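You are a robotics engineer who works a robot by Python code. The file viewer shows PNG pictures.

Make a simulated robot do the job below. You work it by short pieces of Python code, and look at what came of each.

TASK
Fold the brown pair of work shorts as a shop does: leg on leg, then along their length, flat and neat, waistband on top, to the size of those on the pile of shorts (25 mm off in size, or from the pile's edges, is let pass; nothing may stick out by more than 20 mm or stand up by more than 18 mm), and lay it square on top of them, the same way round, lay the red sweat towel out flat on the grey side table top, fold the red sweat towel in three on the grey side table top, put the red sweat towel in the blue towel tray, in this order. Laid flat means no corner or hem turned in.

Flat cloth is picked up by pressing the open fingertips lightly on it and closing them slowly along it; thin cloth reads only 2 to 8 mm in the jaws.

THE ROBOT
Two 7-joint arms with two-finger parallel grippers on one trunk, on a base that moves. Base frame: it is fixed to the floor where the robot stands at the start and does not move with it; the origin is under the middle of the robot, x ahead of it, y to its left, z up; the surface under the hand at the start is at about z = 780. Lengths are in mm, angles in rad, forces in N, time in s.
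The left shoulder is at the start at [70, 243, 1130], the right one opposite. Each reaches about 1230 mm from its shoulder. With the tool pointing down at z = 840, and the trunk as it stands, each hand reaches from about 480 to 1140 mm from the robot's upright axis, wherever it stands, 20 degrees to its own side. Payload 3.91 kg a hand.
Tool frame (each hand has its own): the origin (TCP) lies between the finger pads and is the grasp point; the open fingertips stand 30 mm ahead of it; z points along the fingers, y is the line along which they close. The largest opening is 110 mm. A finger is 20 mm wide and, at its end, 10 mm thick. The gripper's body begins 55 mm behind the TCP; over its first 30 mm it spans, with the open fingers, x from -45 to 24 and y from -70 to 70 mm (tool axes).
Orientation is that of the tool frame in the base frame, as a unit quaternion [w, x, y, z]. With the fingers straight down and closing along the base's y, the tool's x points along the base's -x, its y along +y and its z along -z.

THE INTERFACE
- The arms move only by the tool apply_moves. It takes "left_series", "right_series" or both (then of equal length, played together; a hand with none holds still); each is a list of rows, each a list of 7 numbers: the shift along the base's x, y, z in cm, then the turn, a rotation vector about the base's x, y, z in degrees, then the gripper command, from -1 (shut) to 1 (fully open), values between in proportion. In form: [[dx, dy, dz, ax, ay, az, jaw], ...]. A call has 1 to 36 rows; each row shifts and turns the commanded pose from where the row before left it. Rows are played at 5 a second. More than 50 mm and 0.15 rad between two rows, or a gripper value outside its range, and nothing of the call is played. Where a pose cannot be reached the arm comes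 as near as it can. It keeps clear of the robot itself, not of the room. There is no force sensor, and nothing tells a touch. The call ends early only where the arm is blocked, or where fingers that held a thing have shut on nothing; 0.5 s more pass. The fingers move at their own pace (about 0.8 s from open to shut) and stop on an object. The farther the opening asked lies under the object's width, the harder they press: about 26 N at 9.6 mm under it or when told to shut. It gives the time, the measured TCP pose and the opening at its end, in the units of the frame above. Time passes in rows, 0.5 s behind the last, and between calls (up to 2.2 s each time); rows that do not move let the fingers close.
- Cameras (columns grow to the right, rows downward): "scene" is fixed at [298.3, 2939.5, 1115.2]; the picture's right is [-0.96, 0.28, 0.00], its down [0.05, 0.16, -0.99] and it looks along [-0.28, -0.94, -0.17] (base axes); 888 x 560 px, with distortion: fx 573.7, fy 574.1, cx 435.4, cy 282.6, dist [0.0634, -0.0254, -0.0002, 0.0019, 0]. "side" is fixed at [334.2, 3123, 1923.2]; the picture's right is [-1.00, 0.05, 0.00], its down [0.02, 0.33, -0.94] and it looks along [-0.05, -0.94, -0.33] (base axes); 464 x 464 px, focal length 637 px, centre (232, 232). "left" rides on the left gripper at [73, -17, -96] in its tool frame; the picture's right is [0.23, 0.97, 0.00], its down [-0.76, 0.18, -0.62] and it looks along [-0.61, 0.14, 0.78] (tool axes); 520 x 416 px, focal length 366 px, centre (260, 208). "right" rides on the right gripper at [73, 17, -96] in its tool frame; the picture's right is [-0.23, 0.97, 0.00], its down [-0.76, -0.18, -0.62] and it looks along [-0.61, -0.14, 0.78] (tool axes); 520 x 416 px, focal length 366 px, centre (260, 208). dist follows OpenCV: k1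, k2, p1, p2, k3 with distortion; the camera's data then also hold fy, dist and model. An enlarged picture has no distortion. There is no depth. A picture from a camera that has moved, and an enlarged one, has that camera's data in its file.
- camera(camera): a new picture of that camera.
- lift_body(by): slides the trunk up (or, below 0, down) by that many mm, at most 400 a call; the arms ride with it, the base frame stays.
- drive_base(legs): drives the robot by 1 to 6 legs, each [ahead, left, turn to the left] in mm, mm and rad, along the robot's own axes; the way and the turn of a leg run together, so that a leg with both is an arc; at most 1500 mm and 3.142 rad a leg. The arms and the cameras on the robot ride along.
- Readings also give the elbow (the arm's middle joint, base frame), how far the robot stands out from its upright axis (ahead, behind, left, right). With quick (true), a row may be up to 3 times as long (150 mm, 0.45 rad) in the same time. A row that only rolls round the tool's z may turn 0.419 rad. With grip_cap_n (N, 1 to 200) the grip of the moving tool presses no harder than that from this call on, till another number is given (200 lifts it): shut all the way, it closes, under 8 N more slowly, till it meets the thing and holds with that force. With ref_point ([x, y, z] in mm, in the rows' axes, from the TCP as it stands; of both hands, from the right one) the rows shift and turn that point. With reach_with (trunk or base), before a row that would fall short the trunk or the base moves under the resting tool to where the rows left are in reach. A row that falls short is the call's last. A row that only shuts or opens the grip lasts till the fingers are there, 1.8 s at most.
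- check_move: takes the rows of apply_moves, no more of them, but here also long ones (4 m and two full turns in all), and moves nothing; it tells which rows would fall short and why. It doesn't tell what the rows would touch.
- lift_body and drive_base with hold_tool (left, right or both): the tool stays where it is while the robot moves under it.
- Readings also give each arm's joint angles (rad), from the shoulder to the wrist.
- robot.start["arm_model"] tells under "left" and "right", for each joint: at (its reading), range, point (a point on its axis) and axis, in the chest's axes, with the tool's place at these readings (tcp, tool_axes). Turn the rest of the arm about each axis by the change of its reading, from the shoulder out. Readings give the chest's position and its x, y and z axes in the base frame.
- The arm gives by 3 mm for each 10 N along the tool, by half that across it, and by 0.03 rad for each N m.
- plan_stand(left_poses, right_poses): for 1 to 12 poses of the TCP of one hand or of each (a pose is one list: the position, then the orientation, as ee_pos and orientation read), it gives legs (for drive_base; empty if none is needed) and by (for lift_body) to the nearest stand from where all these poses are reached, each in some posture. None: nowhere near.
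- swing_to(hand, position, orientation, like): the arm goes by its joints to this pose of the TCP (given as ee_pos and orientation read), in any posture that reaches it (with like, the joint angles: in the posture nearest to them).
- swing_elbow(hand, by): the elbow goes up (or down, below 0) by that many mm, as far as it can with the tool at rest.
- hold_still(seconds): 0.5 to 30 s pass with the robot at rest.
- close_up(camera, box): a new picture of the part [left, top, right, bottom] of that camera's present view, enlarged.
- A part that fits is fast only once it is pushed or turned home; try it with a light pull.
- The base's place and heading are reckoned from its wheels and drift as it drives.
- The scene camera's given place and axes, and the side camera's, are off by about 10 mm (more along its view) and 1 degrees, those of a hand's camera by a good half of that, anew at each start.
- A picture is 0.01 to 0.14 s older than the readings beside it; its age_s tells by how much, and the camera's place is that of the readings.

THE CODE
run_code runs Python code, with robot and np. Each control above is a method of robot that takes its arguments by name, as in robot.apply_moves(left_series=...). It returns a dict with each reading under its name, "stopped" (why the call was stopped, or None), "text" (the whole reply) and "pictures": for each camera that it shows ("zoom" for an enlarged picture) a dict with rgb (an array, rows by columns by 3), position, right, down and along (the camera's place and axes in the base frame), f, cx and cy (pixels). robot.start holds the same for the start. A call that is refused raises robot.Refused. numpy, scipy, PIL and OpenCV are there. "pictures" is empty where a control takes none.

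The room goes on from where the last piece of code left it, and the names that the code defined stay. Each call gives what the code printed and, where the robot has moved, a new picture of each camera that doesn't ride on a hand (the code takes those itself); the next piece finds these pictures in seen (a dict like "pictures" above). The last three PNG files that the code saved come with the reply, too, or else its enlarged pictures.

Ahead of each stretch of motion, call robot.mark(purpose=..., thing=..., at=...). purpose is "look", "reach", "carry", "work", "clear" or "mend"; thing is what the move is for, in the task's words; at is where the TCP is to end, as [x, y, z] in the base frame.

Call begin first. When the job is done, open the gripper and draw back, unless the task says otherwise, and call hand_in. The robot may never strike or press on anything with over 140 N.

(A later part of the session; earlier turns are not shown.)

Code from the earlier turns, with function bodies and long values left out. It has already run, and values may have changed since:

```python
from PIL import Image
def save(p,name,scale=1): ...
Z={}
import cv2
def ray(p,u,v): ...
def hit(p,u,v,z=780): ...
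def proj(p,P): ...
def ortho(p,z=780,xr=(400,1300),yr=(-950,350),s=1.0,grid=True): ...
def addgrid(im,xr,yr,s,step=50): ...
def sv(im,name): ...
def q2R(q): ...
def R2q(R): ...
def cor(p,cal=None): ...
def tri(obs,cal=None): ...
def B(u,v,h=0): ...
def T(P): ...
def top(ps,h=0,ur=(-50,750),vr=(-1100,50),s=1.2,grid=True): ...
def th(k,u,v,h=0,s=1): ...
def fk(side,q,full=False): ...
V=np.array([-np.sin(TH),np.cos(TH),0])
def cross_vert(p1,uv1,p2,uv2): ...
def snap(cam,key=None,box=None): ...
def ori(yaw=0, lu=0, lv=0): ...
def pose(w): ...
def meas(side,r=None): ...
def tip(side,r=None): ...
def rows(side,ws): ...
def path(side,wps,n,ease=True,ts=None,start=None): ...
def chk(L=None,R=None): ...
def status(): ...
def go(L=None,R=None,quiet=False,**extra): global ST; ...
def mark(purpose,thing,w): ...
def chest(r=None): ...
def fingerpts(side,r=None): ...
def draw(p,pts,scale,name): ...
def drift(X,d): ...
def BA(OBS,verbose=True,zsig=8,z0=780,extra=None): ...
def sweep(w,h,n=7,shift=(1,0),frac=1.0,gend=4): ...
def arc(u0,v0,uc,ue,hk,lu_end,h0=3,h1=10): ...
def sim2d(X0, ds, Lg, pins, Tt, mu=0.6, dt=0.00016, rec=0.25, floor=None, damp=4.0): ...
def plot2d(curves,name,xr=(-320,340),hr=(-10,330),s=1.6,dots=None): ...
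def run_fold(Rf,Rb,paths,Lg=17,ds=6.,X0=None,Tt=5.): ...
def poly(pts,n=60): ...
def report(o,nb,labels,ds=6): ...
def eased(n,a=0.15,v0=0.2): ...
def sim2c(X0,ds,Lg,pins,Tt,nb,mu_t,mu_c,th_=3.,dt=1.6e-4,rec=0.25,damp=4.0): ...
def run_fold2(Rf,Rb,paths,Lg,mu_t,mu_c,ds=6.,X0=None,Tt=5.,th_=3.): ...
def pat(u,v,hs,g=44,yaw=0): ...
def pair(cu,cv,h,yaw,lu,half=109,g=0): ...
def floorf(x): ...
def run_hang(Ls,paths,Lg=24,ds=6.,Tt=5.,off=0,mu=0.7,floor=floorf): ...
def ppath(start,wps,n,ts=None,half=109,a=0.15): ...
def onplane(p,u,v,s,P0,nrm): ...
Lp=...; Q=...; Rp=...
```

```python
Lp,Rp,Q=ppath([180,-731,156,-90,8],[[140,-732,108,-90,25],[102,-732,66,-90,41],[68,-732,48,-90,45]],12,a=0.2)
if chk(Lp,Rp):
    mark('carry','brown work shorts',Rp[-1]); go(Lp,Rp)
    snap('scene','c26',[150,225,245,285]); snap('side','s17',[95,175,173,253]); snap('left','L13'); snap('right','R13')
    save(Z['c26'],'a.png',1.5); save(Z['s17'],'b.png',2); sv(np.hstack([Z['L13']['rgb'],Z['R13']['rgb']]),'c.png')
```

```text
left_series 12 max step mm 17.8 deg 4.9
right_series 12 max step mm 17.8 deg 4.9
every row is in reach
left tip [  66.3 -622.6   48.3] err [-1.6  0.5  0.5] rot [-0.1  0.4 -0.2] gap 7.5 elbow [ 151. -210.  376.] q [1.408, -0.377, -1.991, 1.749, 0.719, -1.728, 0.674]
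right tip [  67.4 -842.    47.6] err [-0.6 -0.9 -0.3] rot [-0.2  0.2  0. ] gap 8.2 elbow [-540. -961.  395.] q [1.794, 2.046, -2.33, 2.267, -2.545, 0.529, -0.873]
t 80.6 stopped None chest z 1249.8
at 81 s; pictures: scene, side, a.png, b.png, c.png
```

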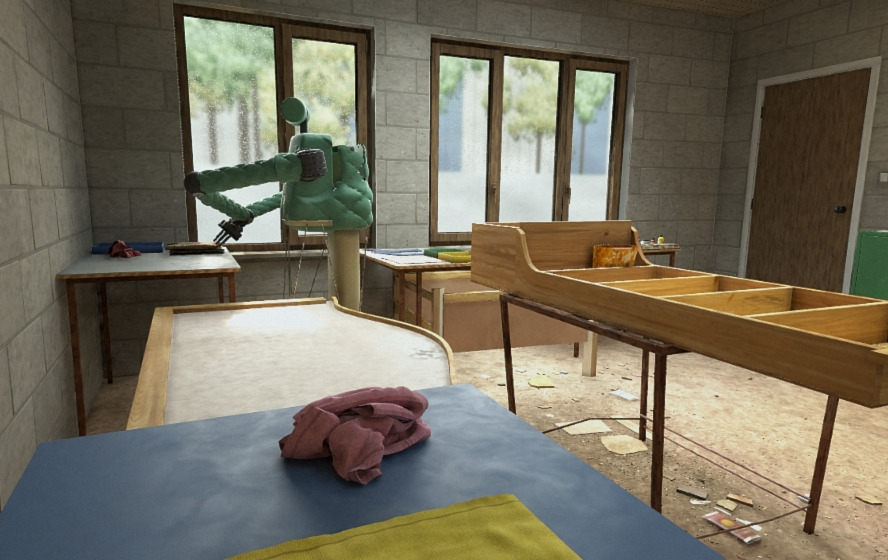

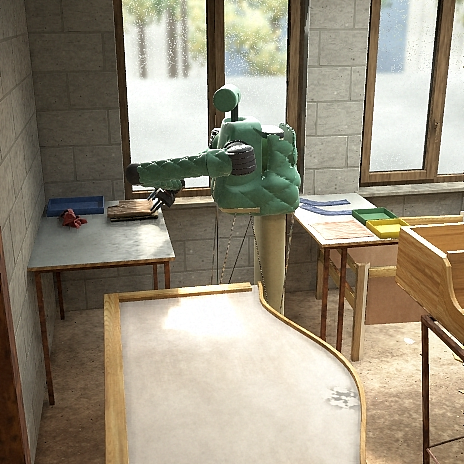

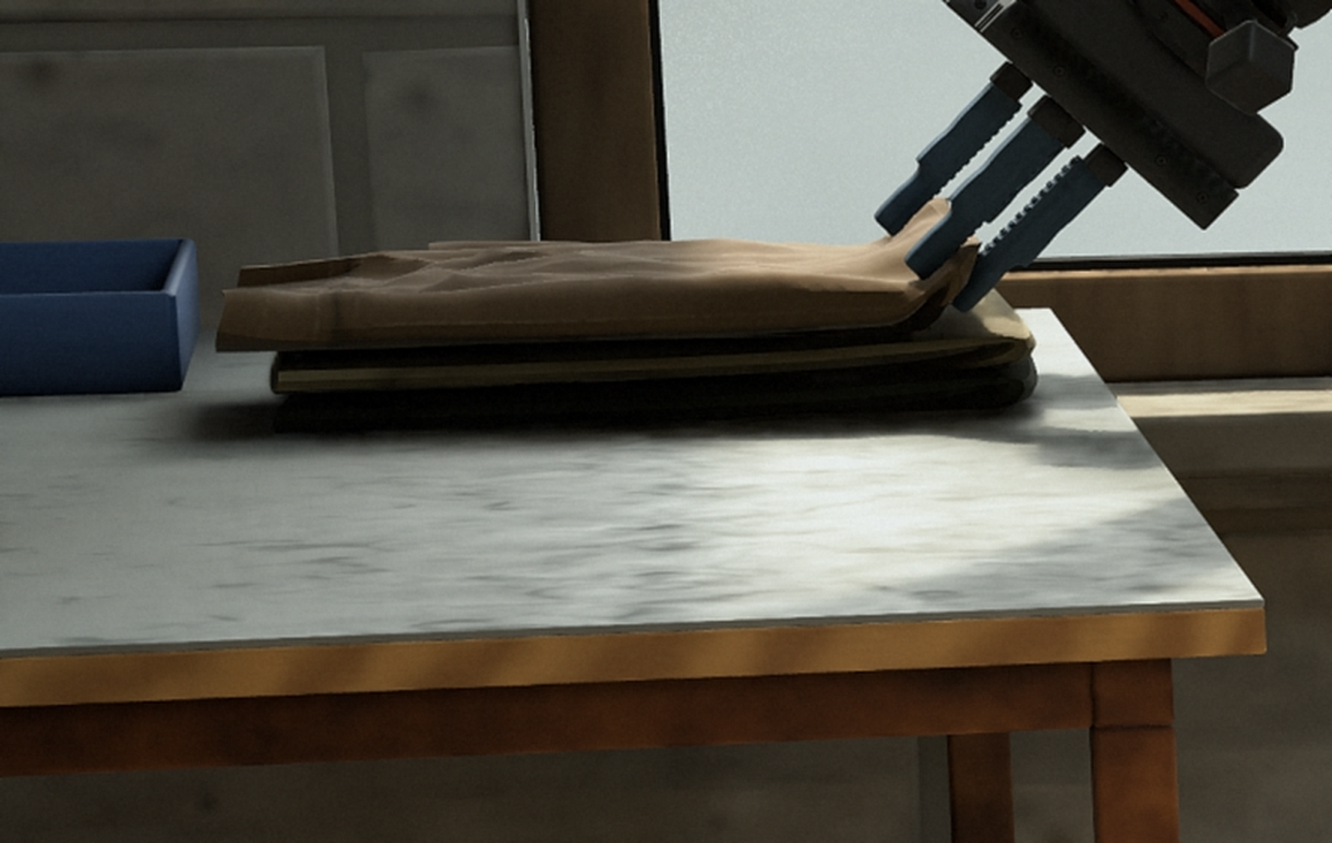

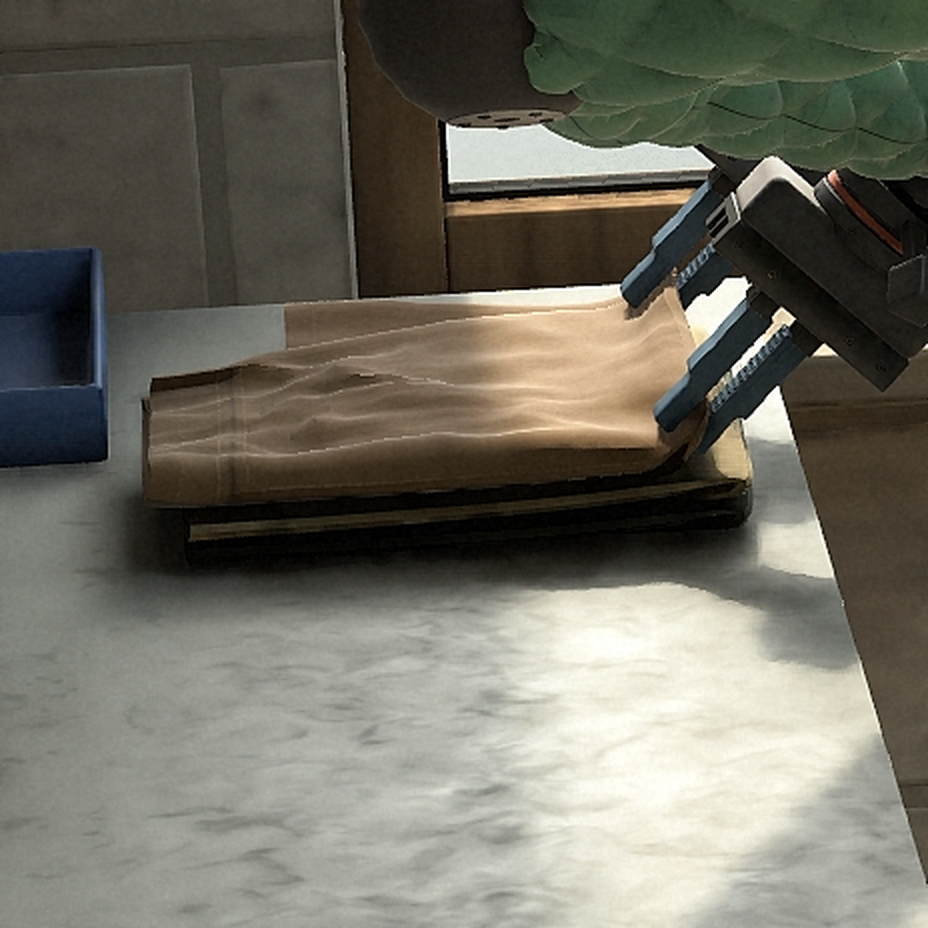

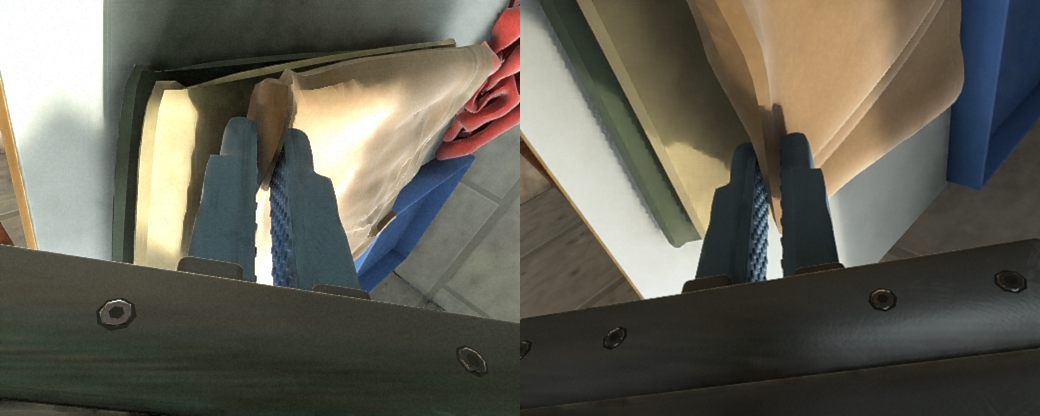

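```python
print('waist fold corner',T(tri([(Z['c26'],216/1.5,351/1.5),(Z['s17'],145/2,506/2)])).round(1))
print('pile corner',T(tri([(Z['c26'],276/1.5,391/1.5),(Z['s17'],188/2,540/2)])).round(1))
print('hem outer',T(tri([(Z['c26'],430/1.5,243/1.5),(Z['s17'],285/2,304/2)])).round(1),T(tri([(Z['R13'],442,93),(Z['s17'],285/2,304/2)])).round(1))
print('waist outer',T(tri([(Z['c26'],241/1.5,266/1.5),(Z['s17'],152/2,378/2)])).round(1))
print('L13 waist',T(tri([(Z['L13'],487,42),(Z['c26'],216/1.5,345/1.5)])).round(1),'pile',T(tri([(Z['L13'],453,39),(Z['c26'],276/1.5,388/1.5)])).round(1))
Lp,Rp,Q=ppath([68,-732,48,-90,45],[[56,-732,48,-90,41]],3,a=0.3)
def rel(w):
    return np.array([[w[0]+3,w[1],w[2]+3,-90,41,0,20],[w[0]+5,w[1],w[2]+6,-90,41,0,28],[w[0]+1,w[1],w[2]+11,-90,40,0,30],[w[0]-8,w[1],w[2]+21,-90,38,0,30],[w[0]-18,w[1],w[2]+34,-90,34,0,30],[w[0]-24,w[1],w[2]+52,-90,28,0,32],[w[0]-24,w[1],w[2]+72,-90,20,0,38],[w[0]-20,w[1],w[2]+88,-90,12,0,44],[w[0]-18,w[1],w[2]+95,-90,6,0,44]],float)
chk(np.vstack([Lp,rel(Lp[-1])]),np.vstack([Rp,rel(Rp[-1])]))
```

```text
waist fold corner [ 320.7 -612.8   32.1]
pile corner [ 301.3 -601.1   17.5]
hem outer [ 246.8 -891.7   47.4] [ 246.3 -893.1   46. ]
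waist outer [ 314.5 -761.8   51. ]
L13 waist [ 320.5 -594.1   38.2] pile [ 301.1 -598.1   20.2]
left_series 12 max step mm 22.0 deg 8.0
right_series 12 max step mm 22.0 deg 8.0
every row is in reach
at 81 s; pictures: scene, side
```

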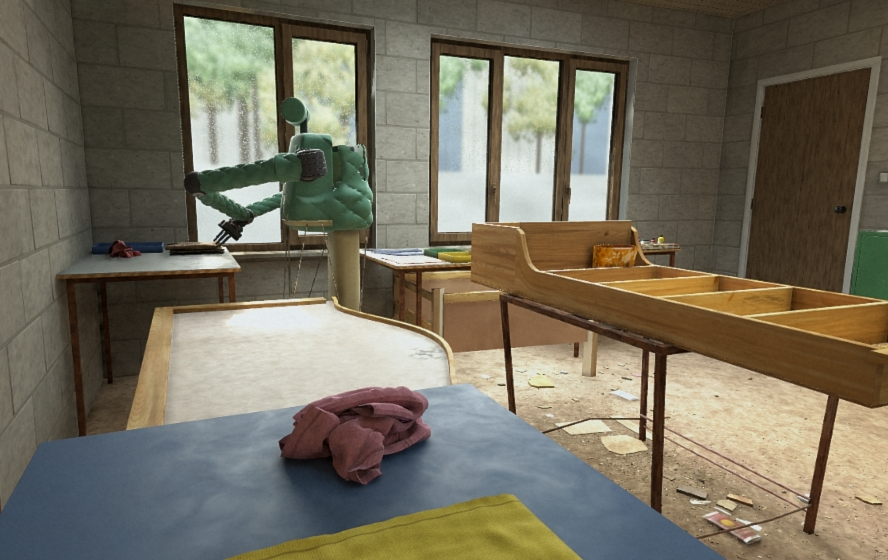

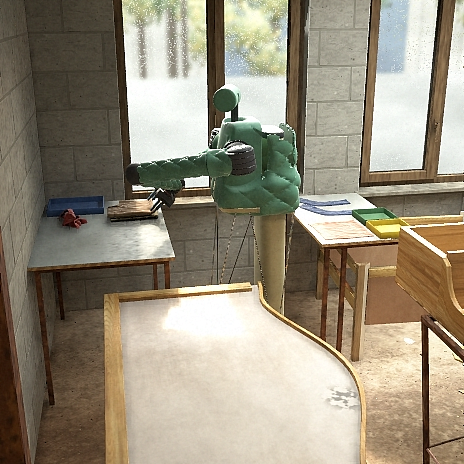

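```python
mark('carry','brown work shorts',Rp[-1]); go(Lp,Rp,quiet=True)
Lr,Rr=rel(Lp[-1]),rel(Rp[-1]); mark('clear','brown work shorts',Rr[-1]); go(Lr,Rr)
snap('scene','c27',[150,225,245,285]); snap('side','s18',[95,175,173,253]); snap('left','L14'); snap('right','R14')
save(Z['c27'],'a.png',1.5); save(Z['s18'],'b.png',2); sv(np.hstack([top([Z['L14']],h=45,ur=(-30,370),vr=(-950,-550),s=1.6),top([Z['R14']],h=45,ur=(-30,370),vr=(-1050,-650),s=1.6)]),'c.png')
```

```text
left tip [  36.5 -622.4  143.6] err [-1.6  0.6  0.6] rot [ 0.  -0.1 -0.3] gap 43.5 elbow [ 171. -143.  347.] q [1.335, -0.236, -1.607, 1.752, 1.241, -1.667, 0.398]
right tip [  38.3 -841.9  142.3] err [ 0.6 -0.8 -0.6] rot [-0.2  0.4  0.1] gap 43.9 elbow [-454. -994.  467.] q [1.531, 1.873, -1.768, 2.265, -1.765, 1.29, -1.152]
t 84.9 stopped None chest z 1249.3
at 85 s; pictures: scene, side, a.png, b.png, c.png
```

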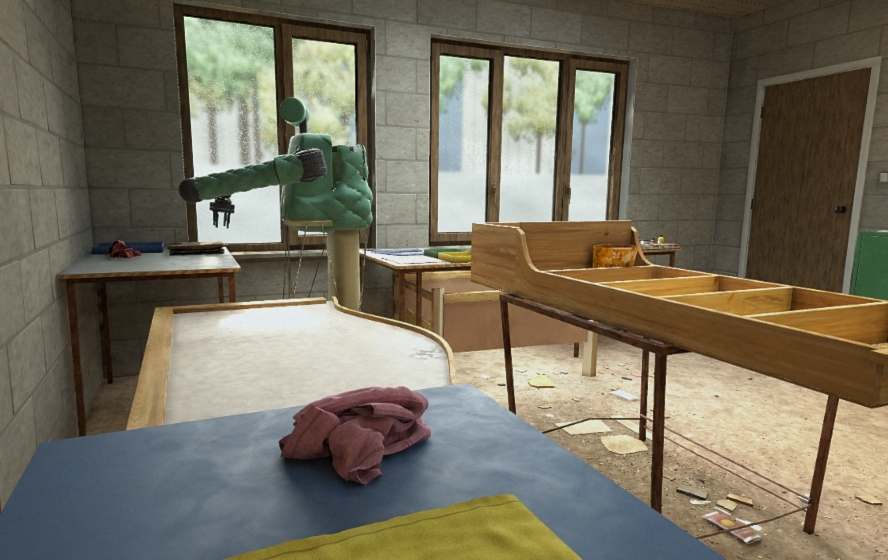

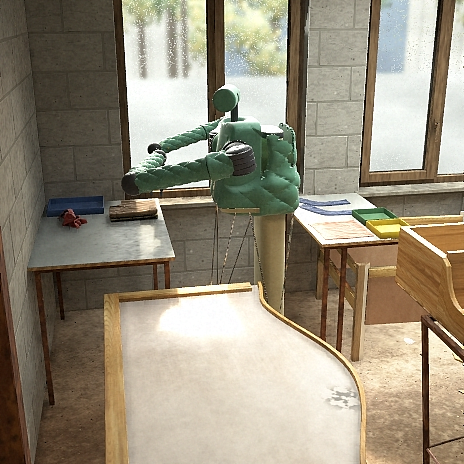

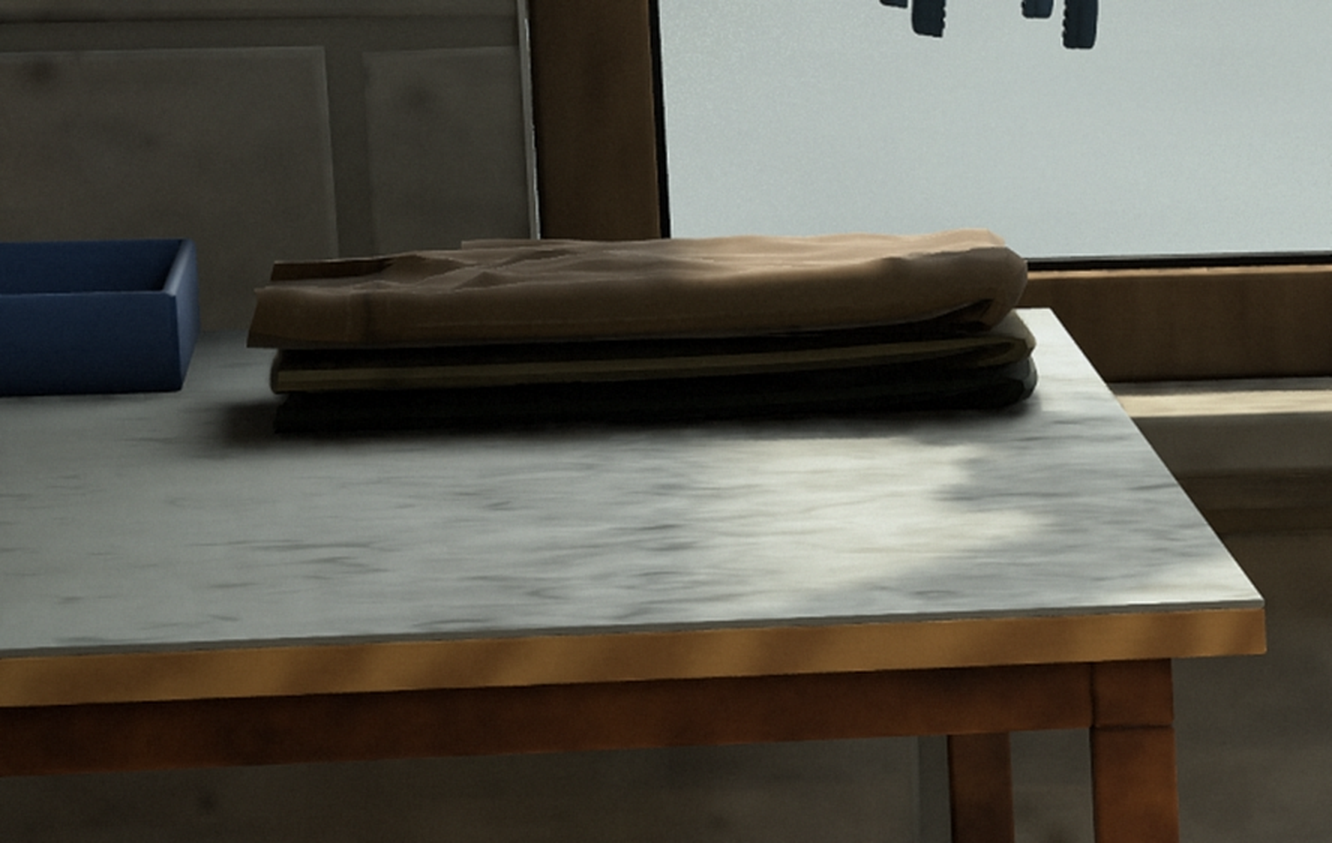

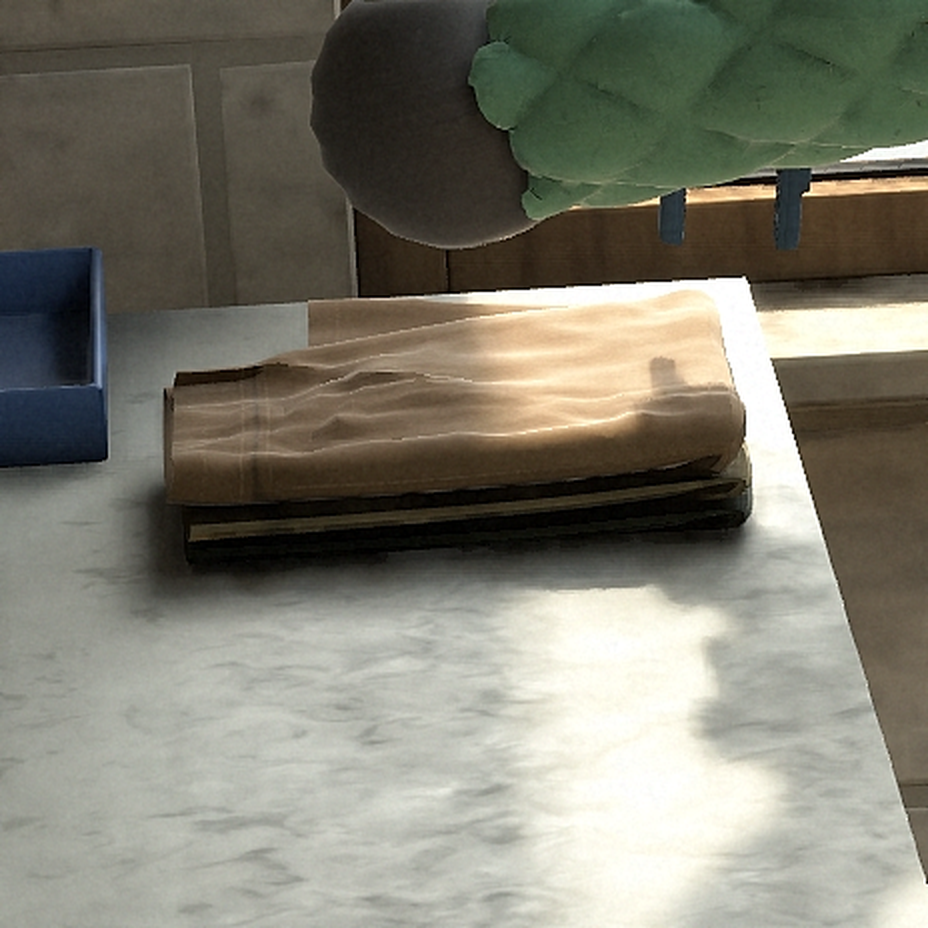

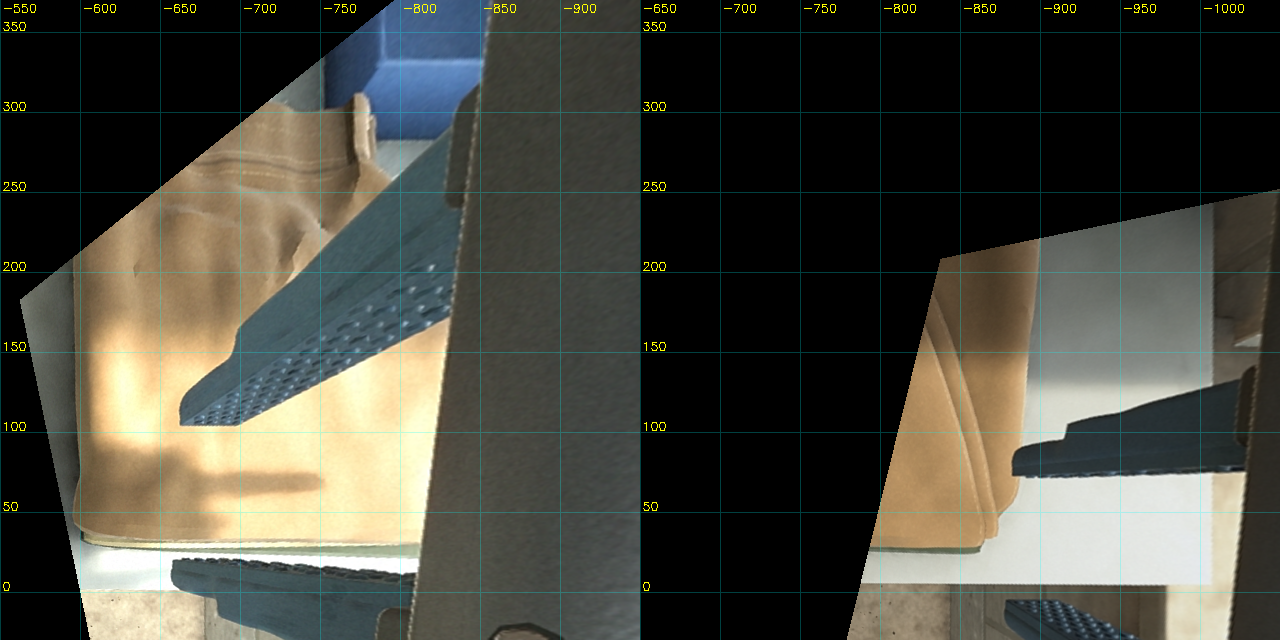

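```python
def atV(k,u,v,s,Vv): return T(onplane(Z[k] if isinstance(k,str) else k,u,v,s,B(0,Vv,0),V)).round(1)
for nm,u,v,Vv in(('corner top',985,249,-612),('corner bottom',985,329,-605),('mid fold top',700,280,-615),('mid fold bottom',700,337,-600),('waist top',300,289,-615),('waist bottom',260,347,-600),('far ridge',985,230,-850),('far ridge if middle',985,230,-730),('kink',274,262,-772),('wrinkle',420,253,-740),('sil',700,237,-900),('sil',530,237,-900)):
    print(nm,atV('c27',u,v,1.5,Vv))
print(T(tri([(Z['c27'],274/1.5,262/1.5),(Z['s18'],176/2,373/2)])),T(tri([(Z['c27'],985/1.5,230/1.5),(Z['s18'],700/2,291/2)])))
save(Z['L14'],'a.png',2); save(Z['R14'],'b.png',2)
```

```text
corner top [  48.3 -612.    63.3]
corner bottom [  50.1 -605.    32.9]
mid fold top [ 151.2 -615.    53.9]
mid fold bottom [ 152.6 -600.    33.4]
waist top [ 290.8 -615.    54.4]
waist bottom [ 305.3 -600.    34.3]
far ridge [  35.6 -850.    50.8]
far ridge if middle [  41.8 -730.    60.8]
kink [ 302.7 -772.    51.4]
wrinkle [ 249.7 -740.    56.2]
sil [ 144.3 -900.    46.5]
sil [ 209.2 -900.    48.2]
[ 302.70275989 -764.53362462   52.01745323] [  35.82096749 -863.74168408   49.59528351]
at 85 s; pictures: a.png, b.png
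```

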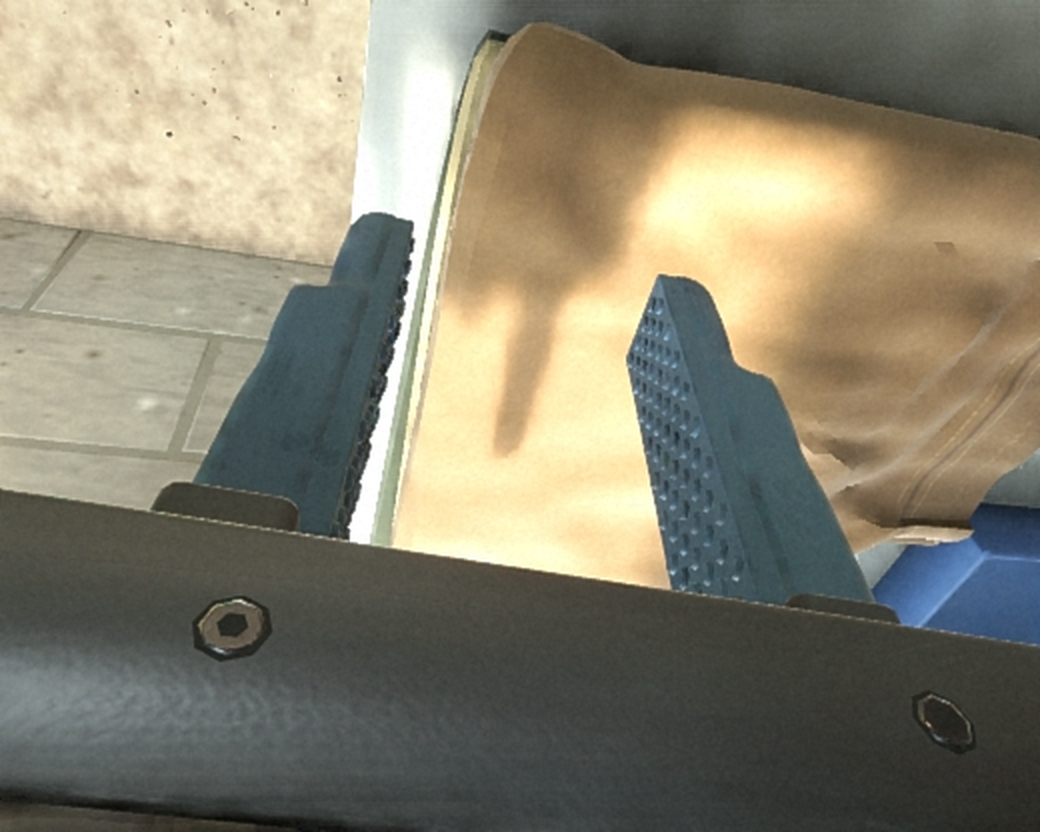

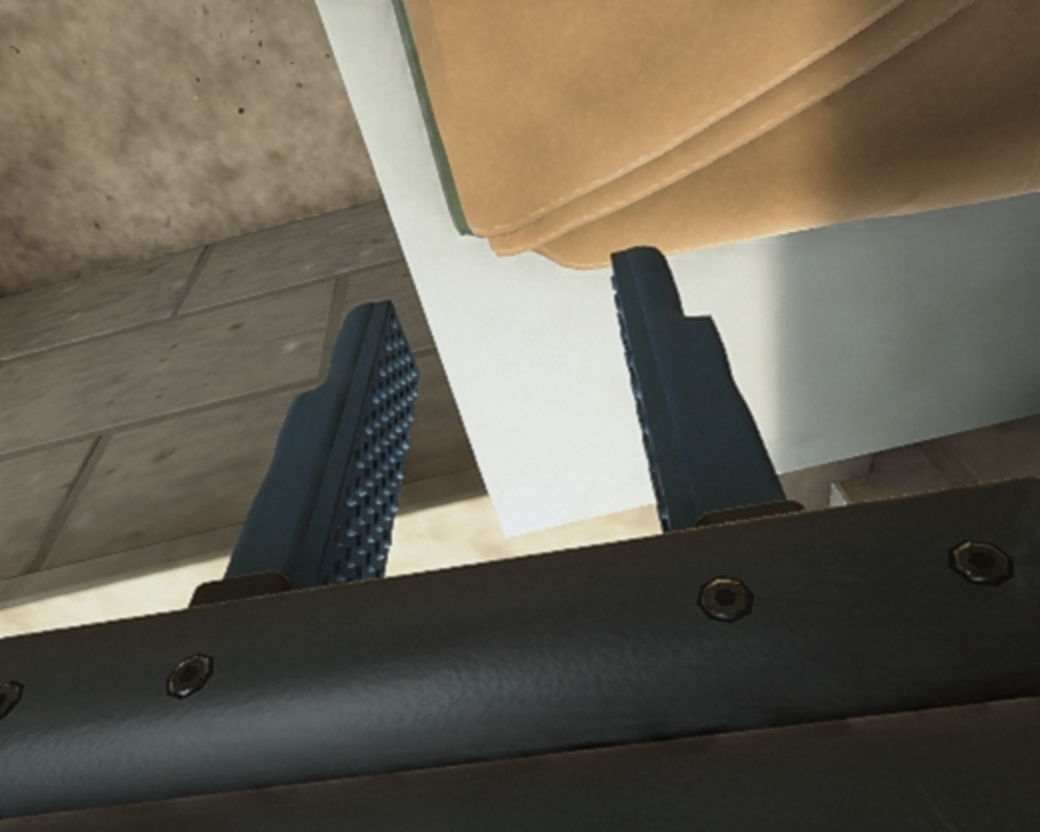

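```python
Lp=np.vstack([path('left',[[44,-638,85,0,0,0,40]],13),pat(44,-638,[66,52,43,39,39,39,60],40),[[44,-665,76,0,0,0,40],[44,-705,76,0,0,0,40],[44,-728,68,0,0,0,40]],pat(44,-730,[53,43,39,39,39,60],40),[[50,-715,95,0,0,0,44],[62,-690,130,0,0,0,48],[70,-675,150,0,0,0,50]]])
Rp=path('right',[[200,-800,220,-55,0,0,70],[455,-665,235,0,0,0,100]],len(Lp))
if chk(Lp,Rp):
    mark('work','brown work shorts',Lp[17]); go(Lp,Rp)
    snap('scene','c28',[150,225,245,285]); snap('left','L15'); snap('right','R15')
    save(Z['c28'],'a.png',1.5); save(Z['L15'],'b.png',2); save(Z['R15'],'c.png',2)
```

```text
left_series 32 max step mm 44.7 deg 8.2
right_series 32 max step mm 16.9 deg 3.1
left hand would fall short: row 23 (row 23: the arm would meet the robot's body; short by 23.0 mm and 0.0 rad; another posture of the arm reaches the last pose; with reach_with the robot looks for a place from which the rows are in reach)
at 85 s; pictures: scene, side
```

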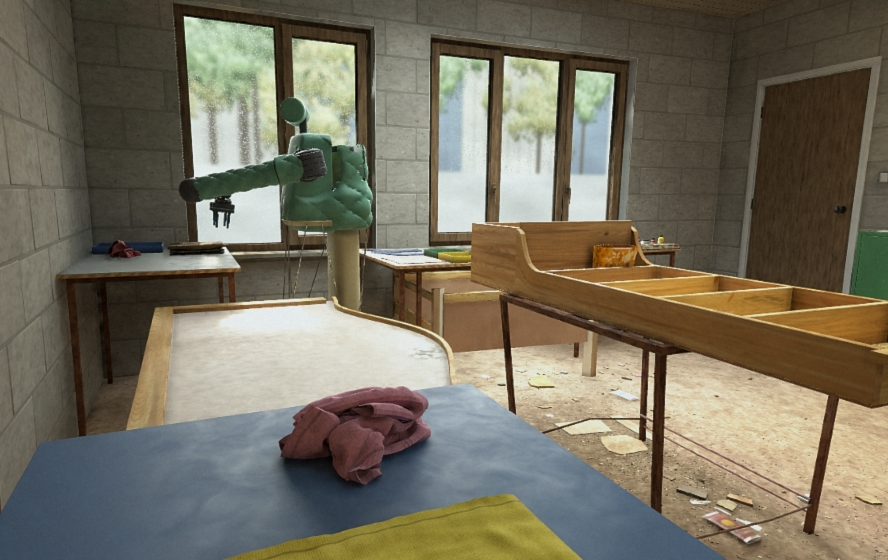

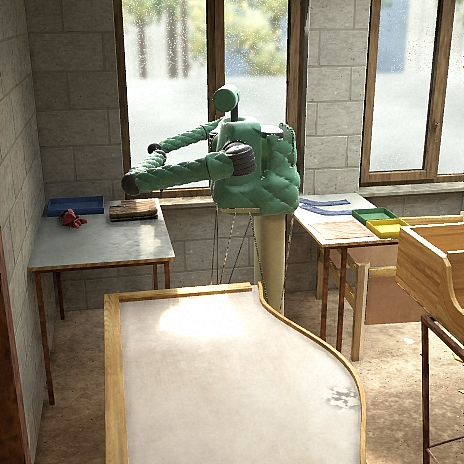

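```python
hs=[66,52,43,39,39,39,60,85]
Lp=np.vstack([path('left',[[44,-642,85,0,0,0,50]],13),pat(44,-642,hs,50)])
Rp=np.vstack([path('right',[[44,-800,85,0,0,0,50]],13),pat(44,-800,[h-1.5 for h in hs],50)])
if chk(Lp,Rp):
    mark('work','brown work shorts',Lp[17]); go(Lp[:19],Rp[:19]); go(Lp[19:],Rp[19:],quiet=True)
    snap('scene','c28',[150,225,245,285]); snap('side','s19',[95,175,173,253])
    save(Z['c28'],'a.png',1.5); save(Z['s19'],'b.png',2)
```

```text
left_series 21 max step mm 25.0 deg 8.2
right_series 21 max step mm 25.0 deg 8.2
every row is in reach
left tip [  41.3 -641.4   42.6] err [-2.7  0.4  3.6] rot [ 0.5  0.  -0.2] gap 49.6 elbow [ 126. -146.  228.] q [1.089, -0.243, -1.585, 1.602, 1.101, -1.686, 1.812]
right tip [  43.1 -800.4   39.9] err [-0.9 -0.6  2.4] rot [0.5 0.  0.2] gap 50.0 elbow [ -368. -1008.   467.] q [1.351, 1.709, -1.829, 2.213, -1.847, 1.173, -2.587]
t 88.8 stopped None chest z 1247.9
at 90 s; pictures: scene, side, a.png, b.png
```

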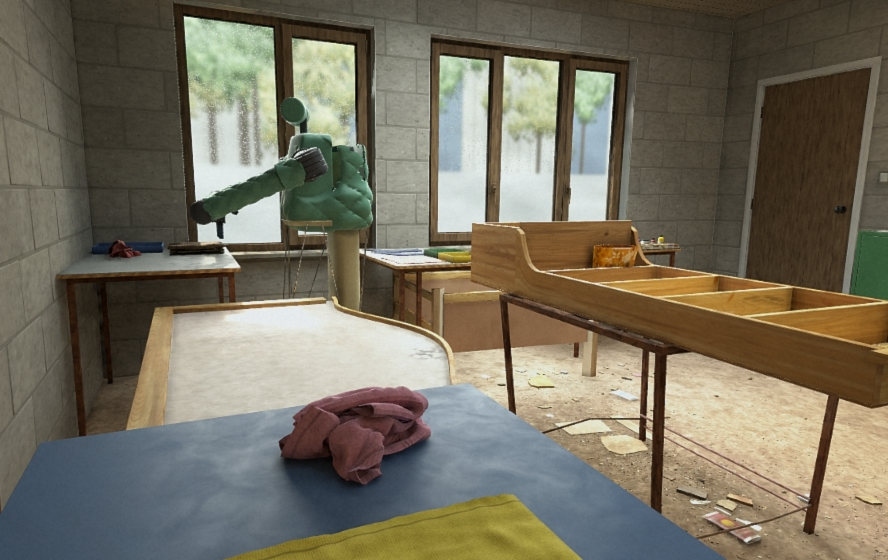

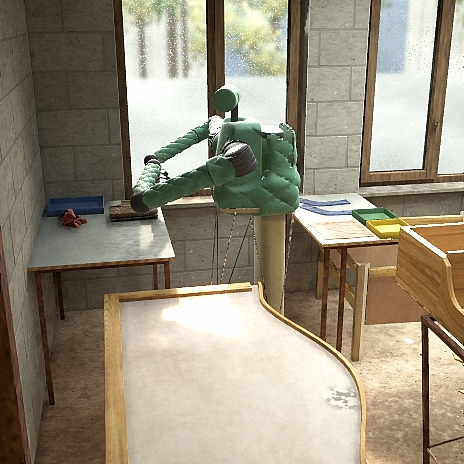

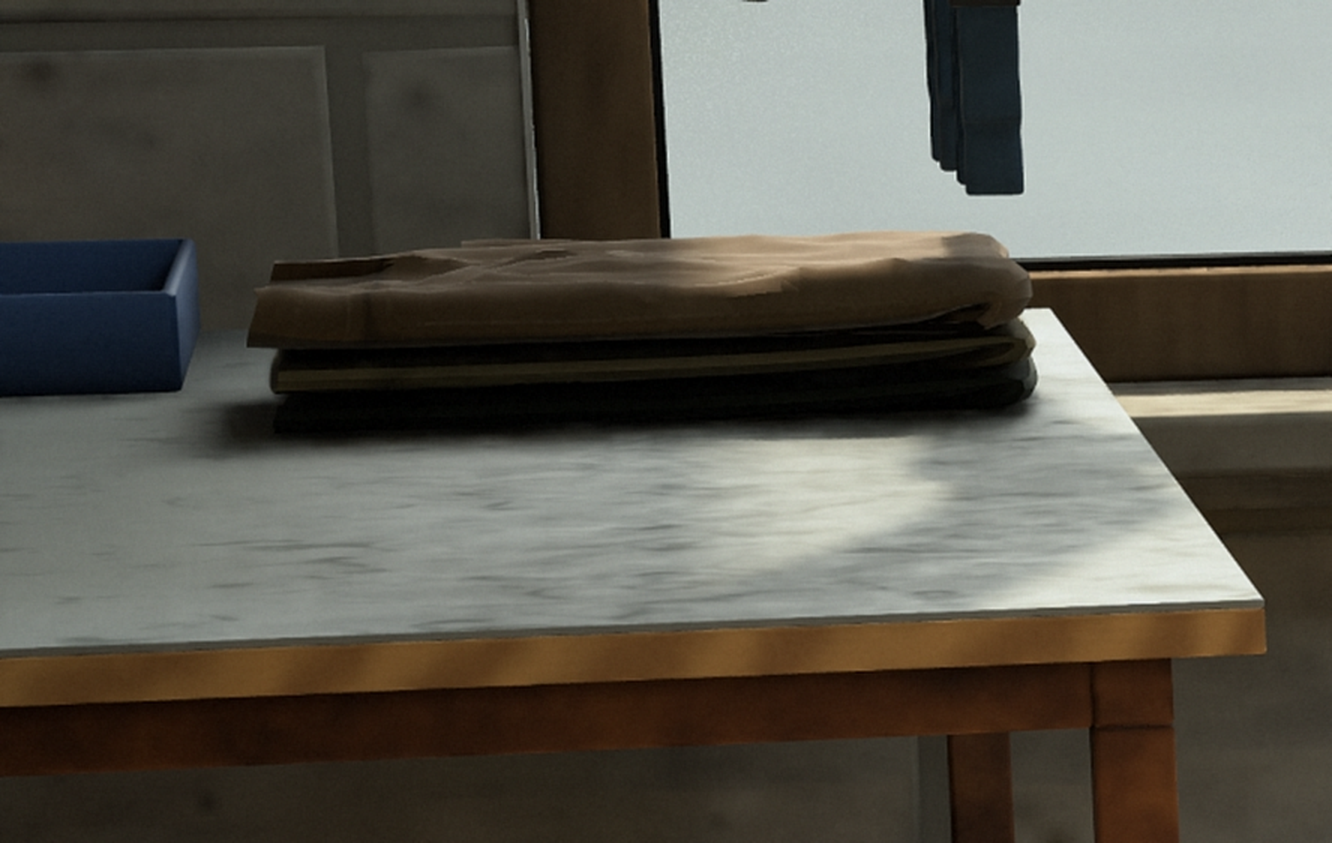

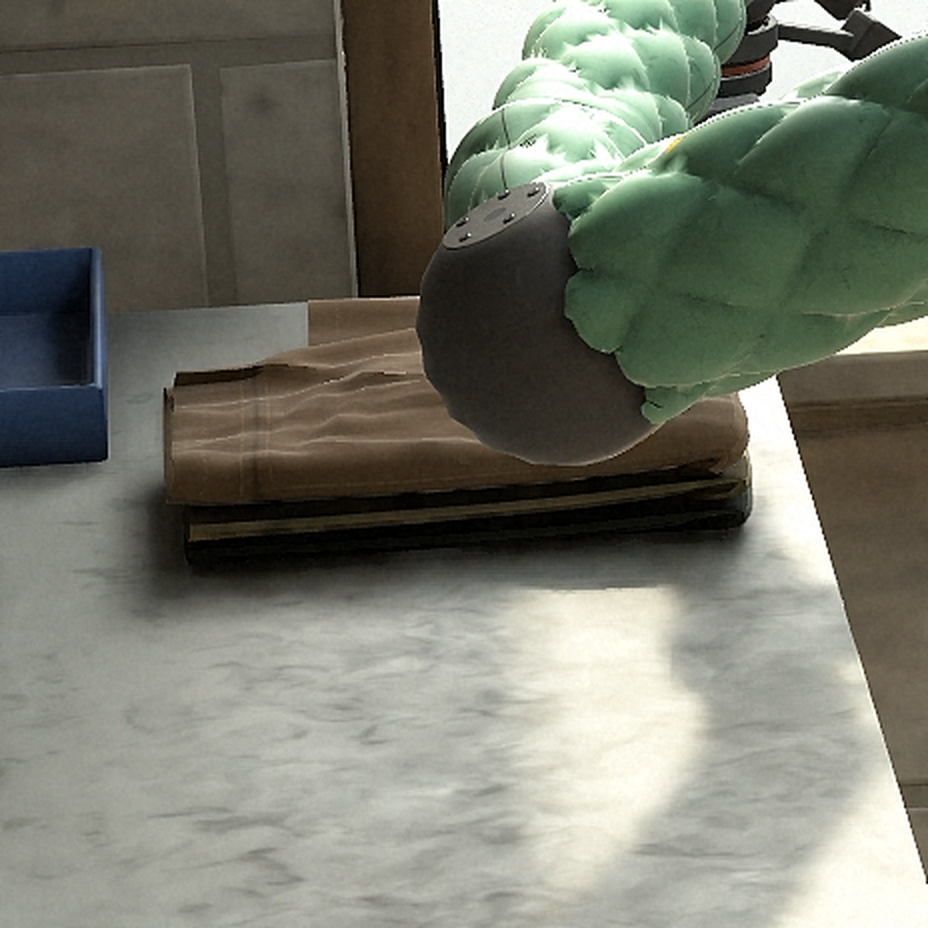

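```python
snap('scene','c29',[190,232,232,259]); snap('left','L15'); snap('side','s20',[56,200,92,236]); snap('scene','c30',[100,232,150,263])
im=np.array(Image.fromarray(Z['c29']['rgb']).resize((1332,856),Image.LANCZOS)); im=(255*(im/255.)**0.7).astype(np.uint8)
for h in(32,42,50,55,60,65):
    P=(proj(cor(Z['c29']),B(np.array([20.,200]),np.array([-612.,-612]),np.array([h,h])))[0]*1.5).astype(int); cv2.line(im,tuple(P[0]),tuple(P[1]),(0,255,255),1); cv2.putText(im,str(h),tuple(P[0]),0,0.5,(255,0,0),1)
sv(im,'a.png'); save(Z['s20'],'b.png',2); save(Z['c30'],'c.png',1.3)
```

```text
at 90 s; pictures: a.png, b.png, c.png
```

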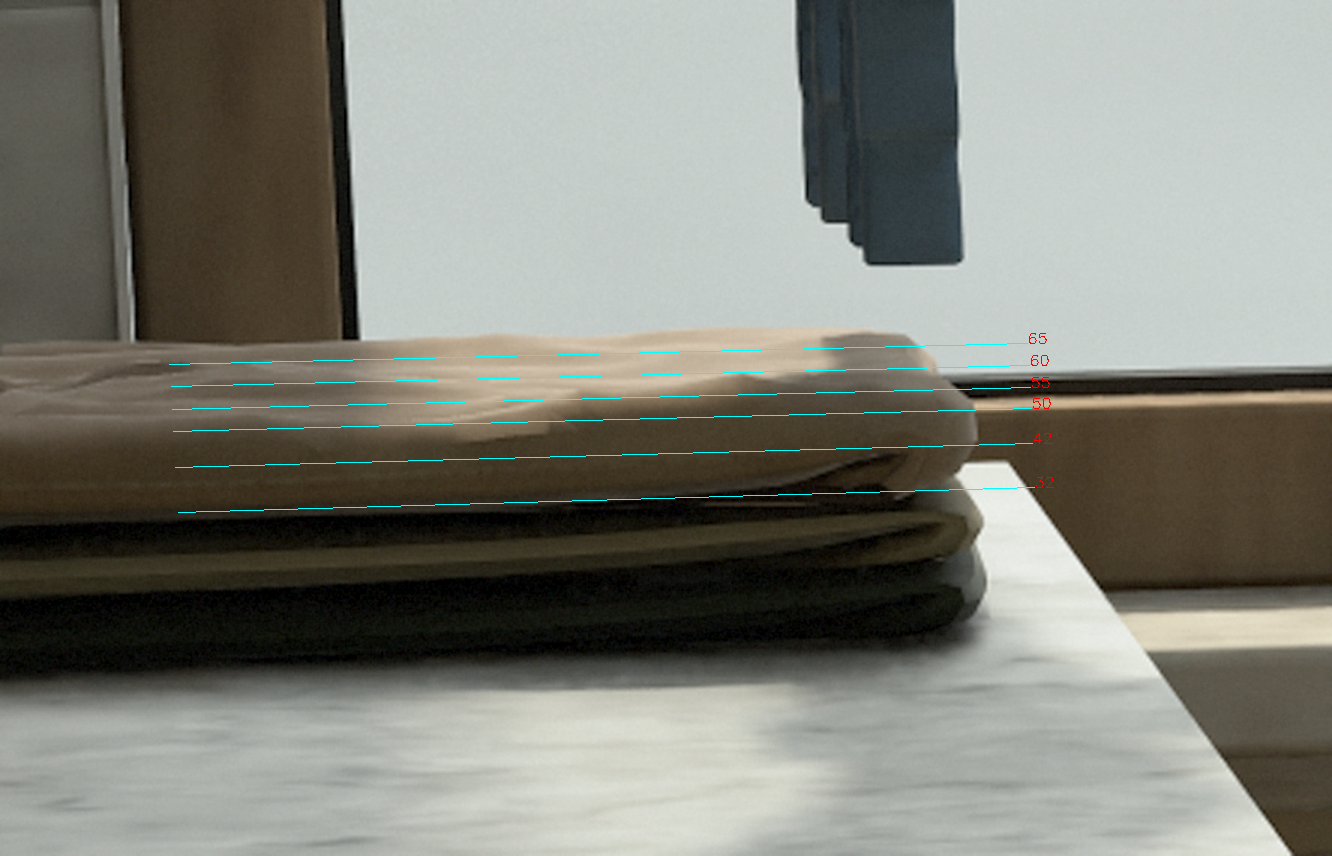

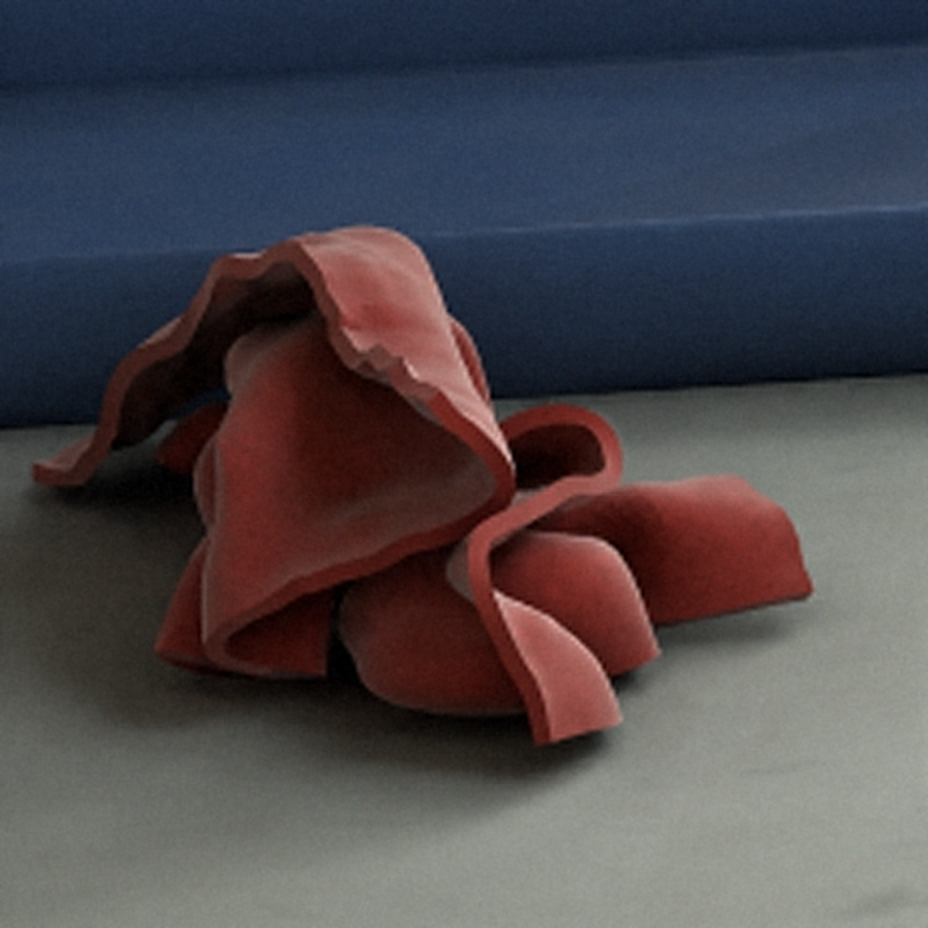

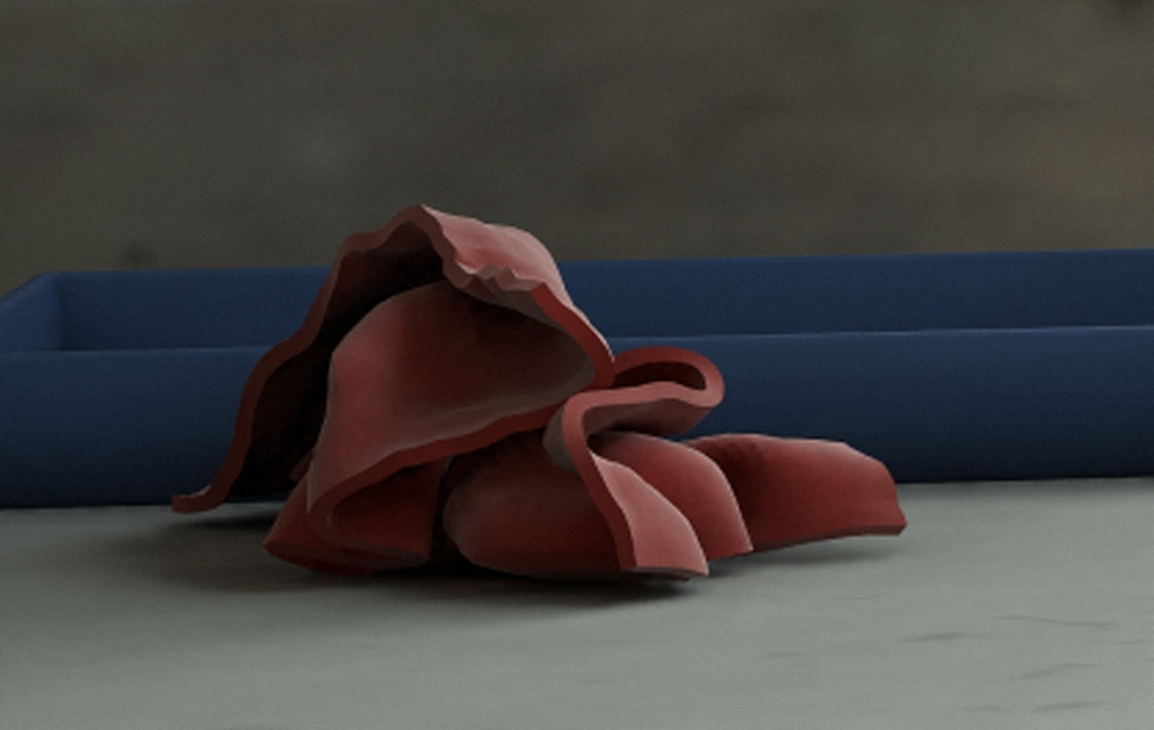

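```python
Lp=path('left',[[200,-520,190,-35,0,0,60],[490,-440,200,-90,0,0,90]],19)
Rp=path('right',[[200,-770,200,0,0,0,70],[450,-680,230,0,0,0,100]],19)
if chk(Lp,Rp):
    mark('reach','red sweat towel',Rp[-1]); go(Lp,Rp)
    snap('left','L16'); snap('right','R16'); snap('left','L16z',[140,60,400,268]); snap('right','R16z',[170,20,430,228])
    save(Z['L16z'],'a.png',2); save(Z['R16z'],'b.png',2)
    sv(np.hstack([top([Z['L16']],h=25,ur=(380,700),vr=(-830,-480),s=2),top([Z['R16']],h=25,ur=(380,700),vr=(-830,-480),s=2)]),'c.png')
```

```text
left_series 19 max step mm 33.5 deg 5.9
right_series 19 max step mm 29.2 deg 0.0
every row is in reach
left tip [ 489.1 -439.1  200.6] err [-0.9  1.1  0.6] rot [-0.4 -0.1 -0.2] gap 88.4 elbow [205. -11. 405.] q [1.44, 0.009, -1.428, 1.103, 1.384, -1.623, -0.497]
right tip [ 449.8 -680.9  229.1] err [-0.3 -0.9 -0.9] rot [ 0.  -0.1 -0.1] gap 100.0 elbow [  -9. -904.  474.] q [1.587, 1.012, -1.609, 1.557, -1.573, 1.536, -2.59]
t 94.2 stopped None chest z 1250.3
at 94 s; pictures: scene, side, a.png, b.png, c.png
```

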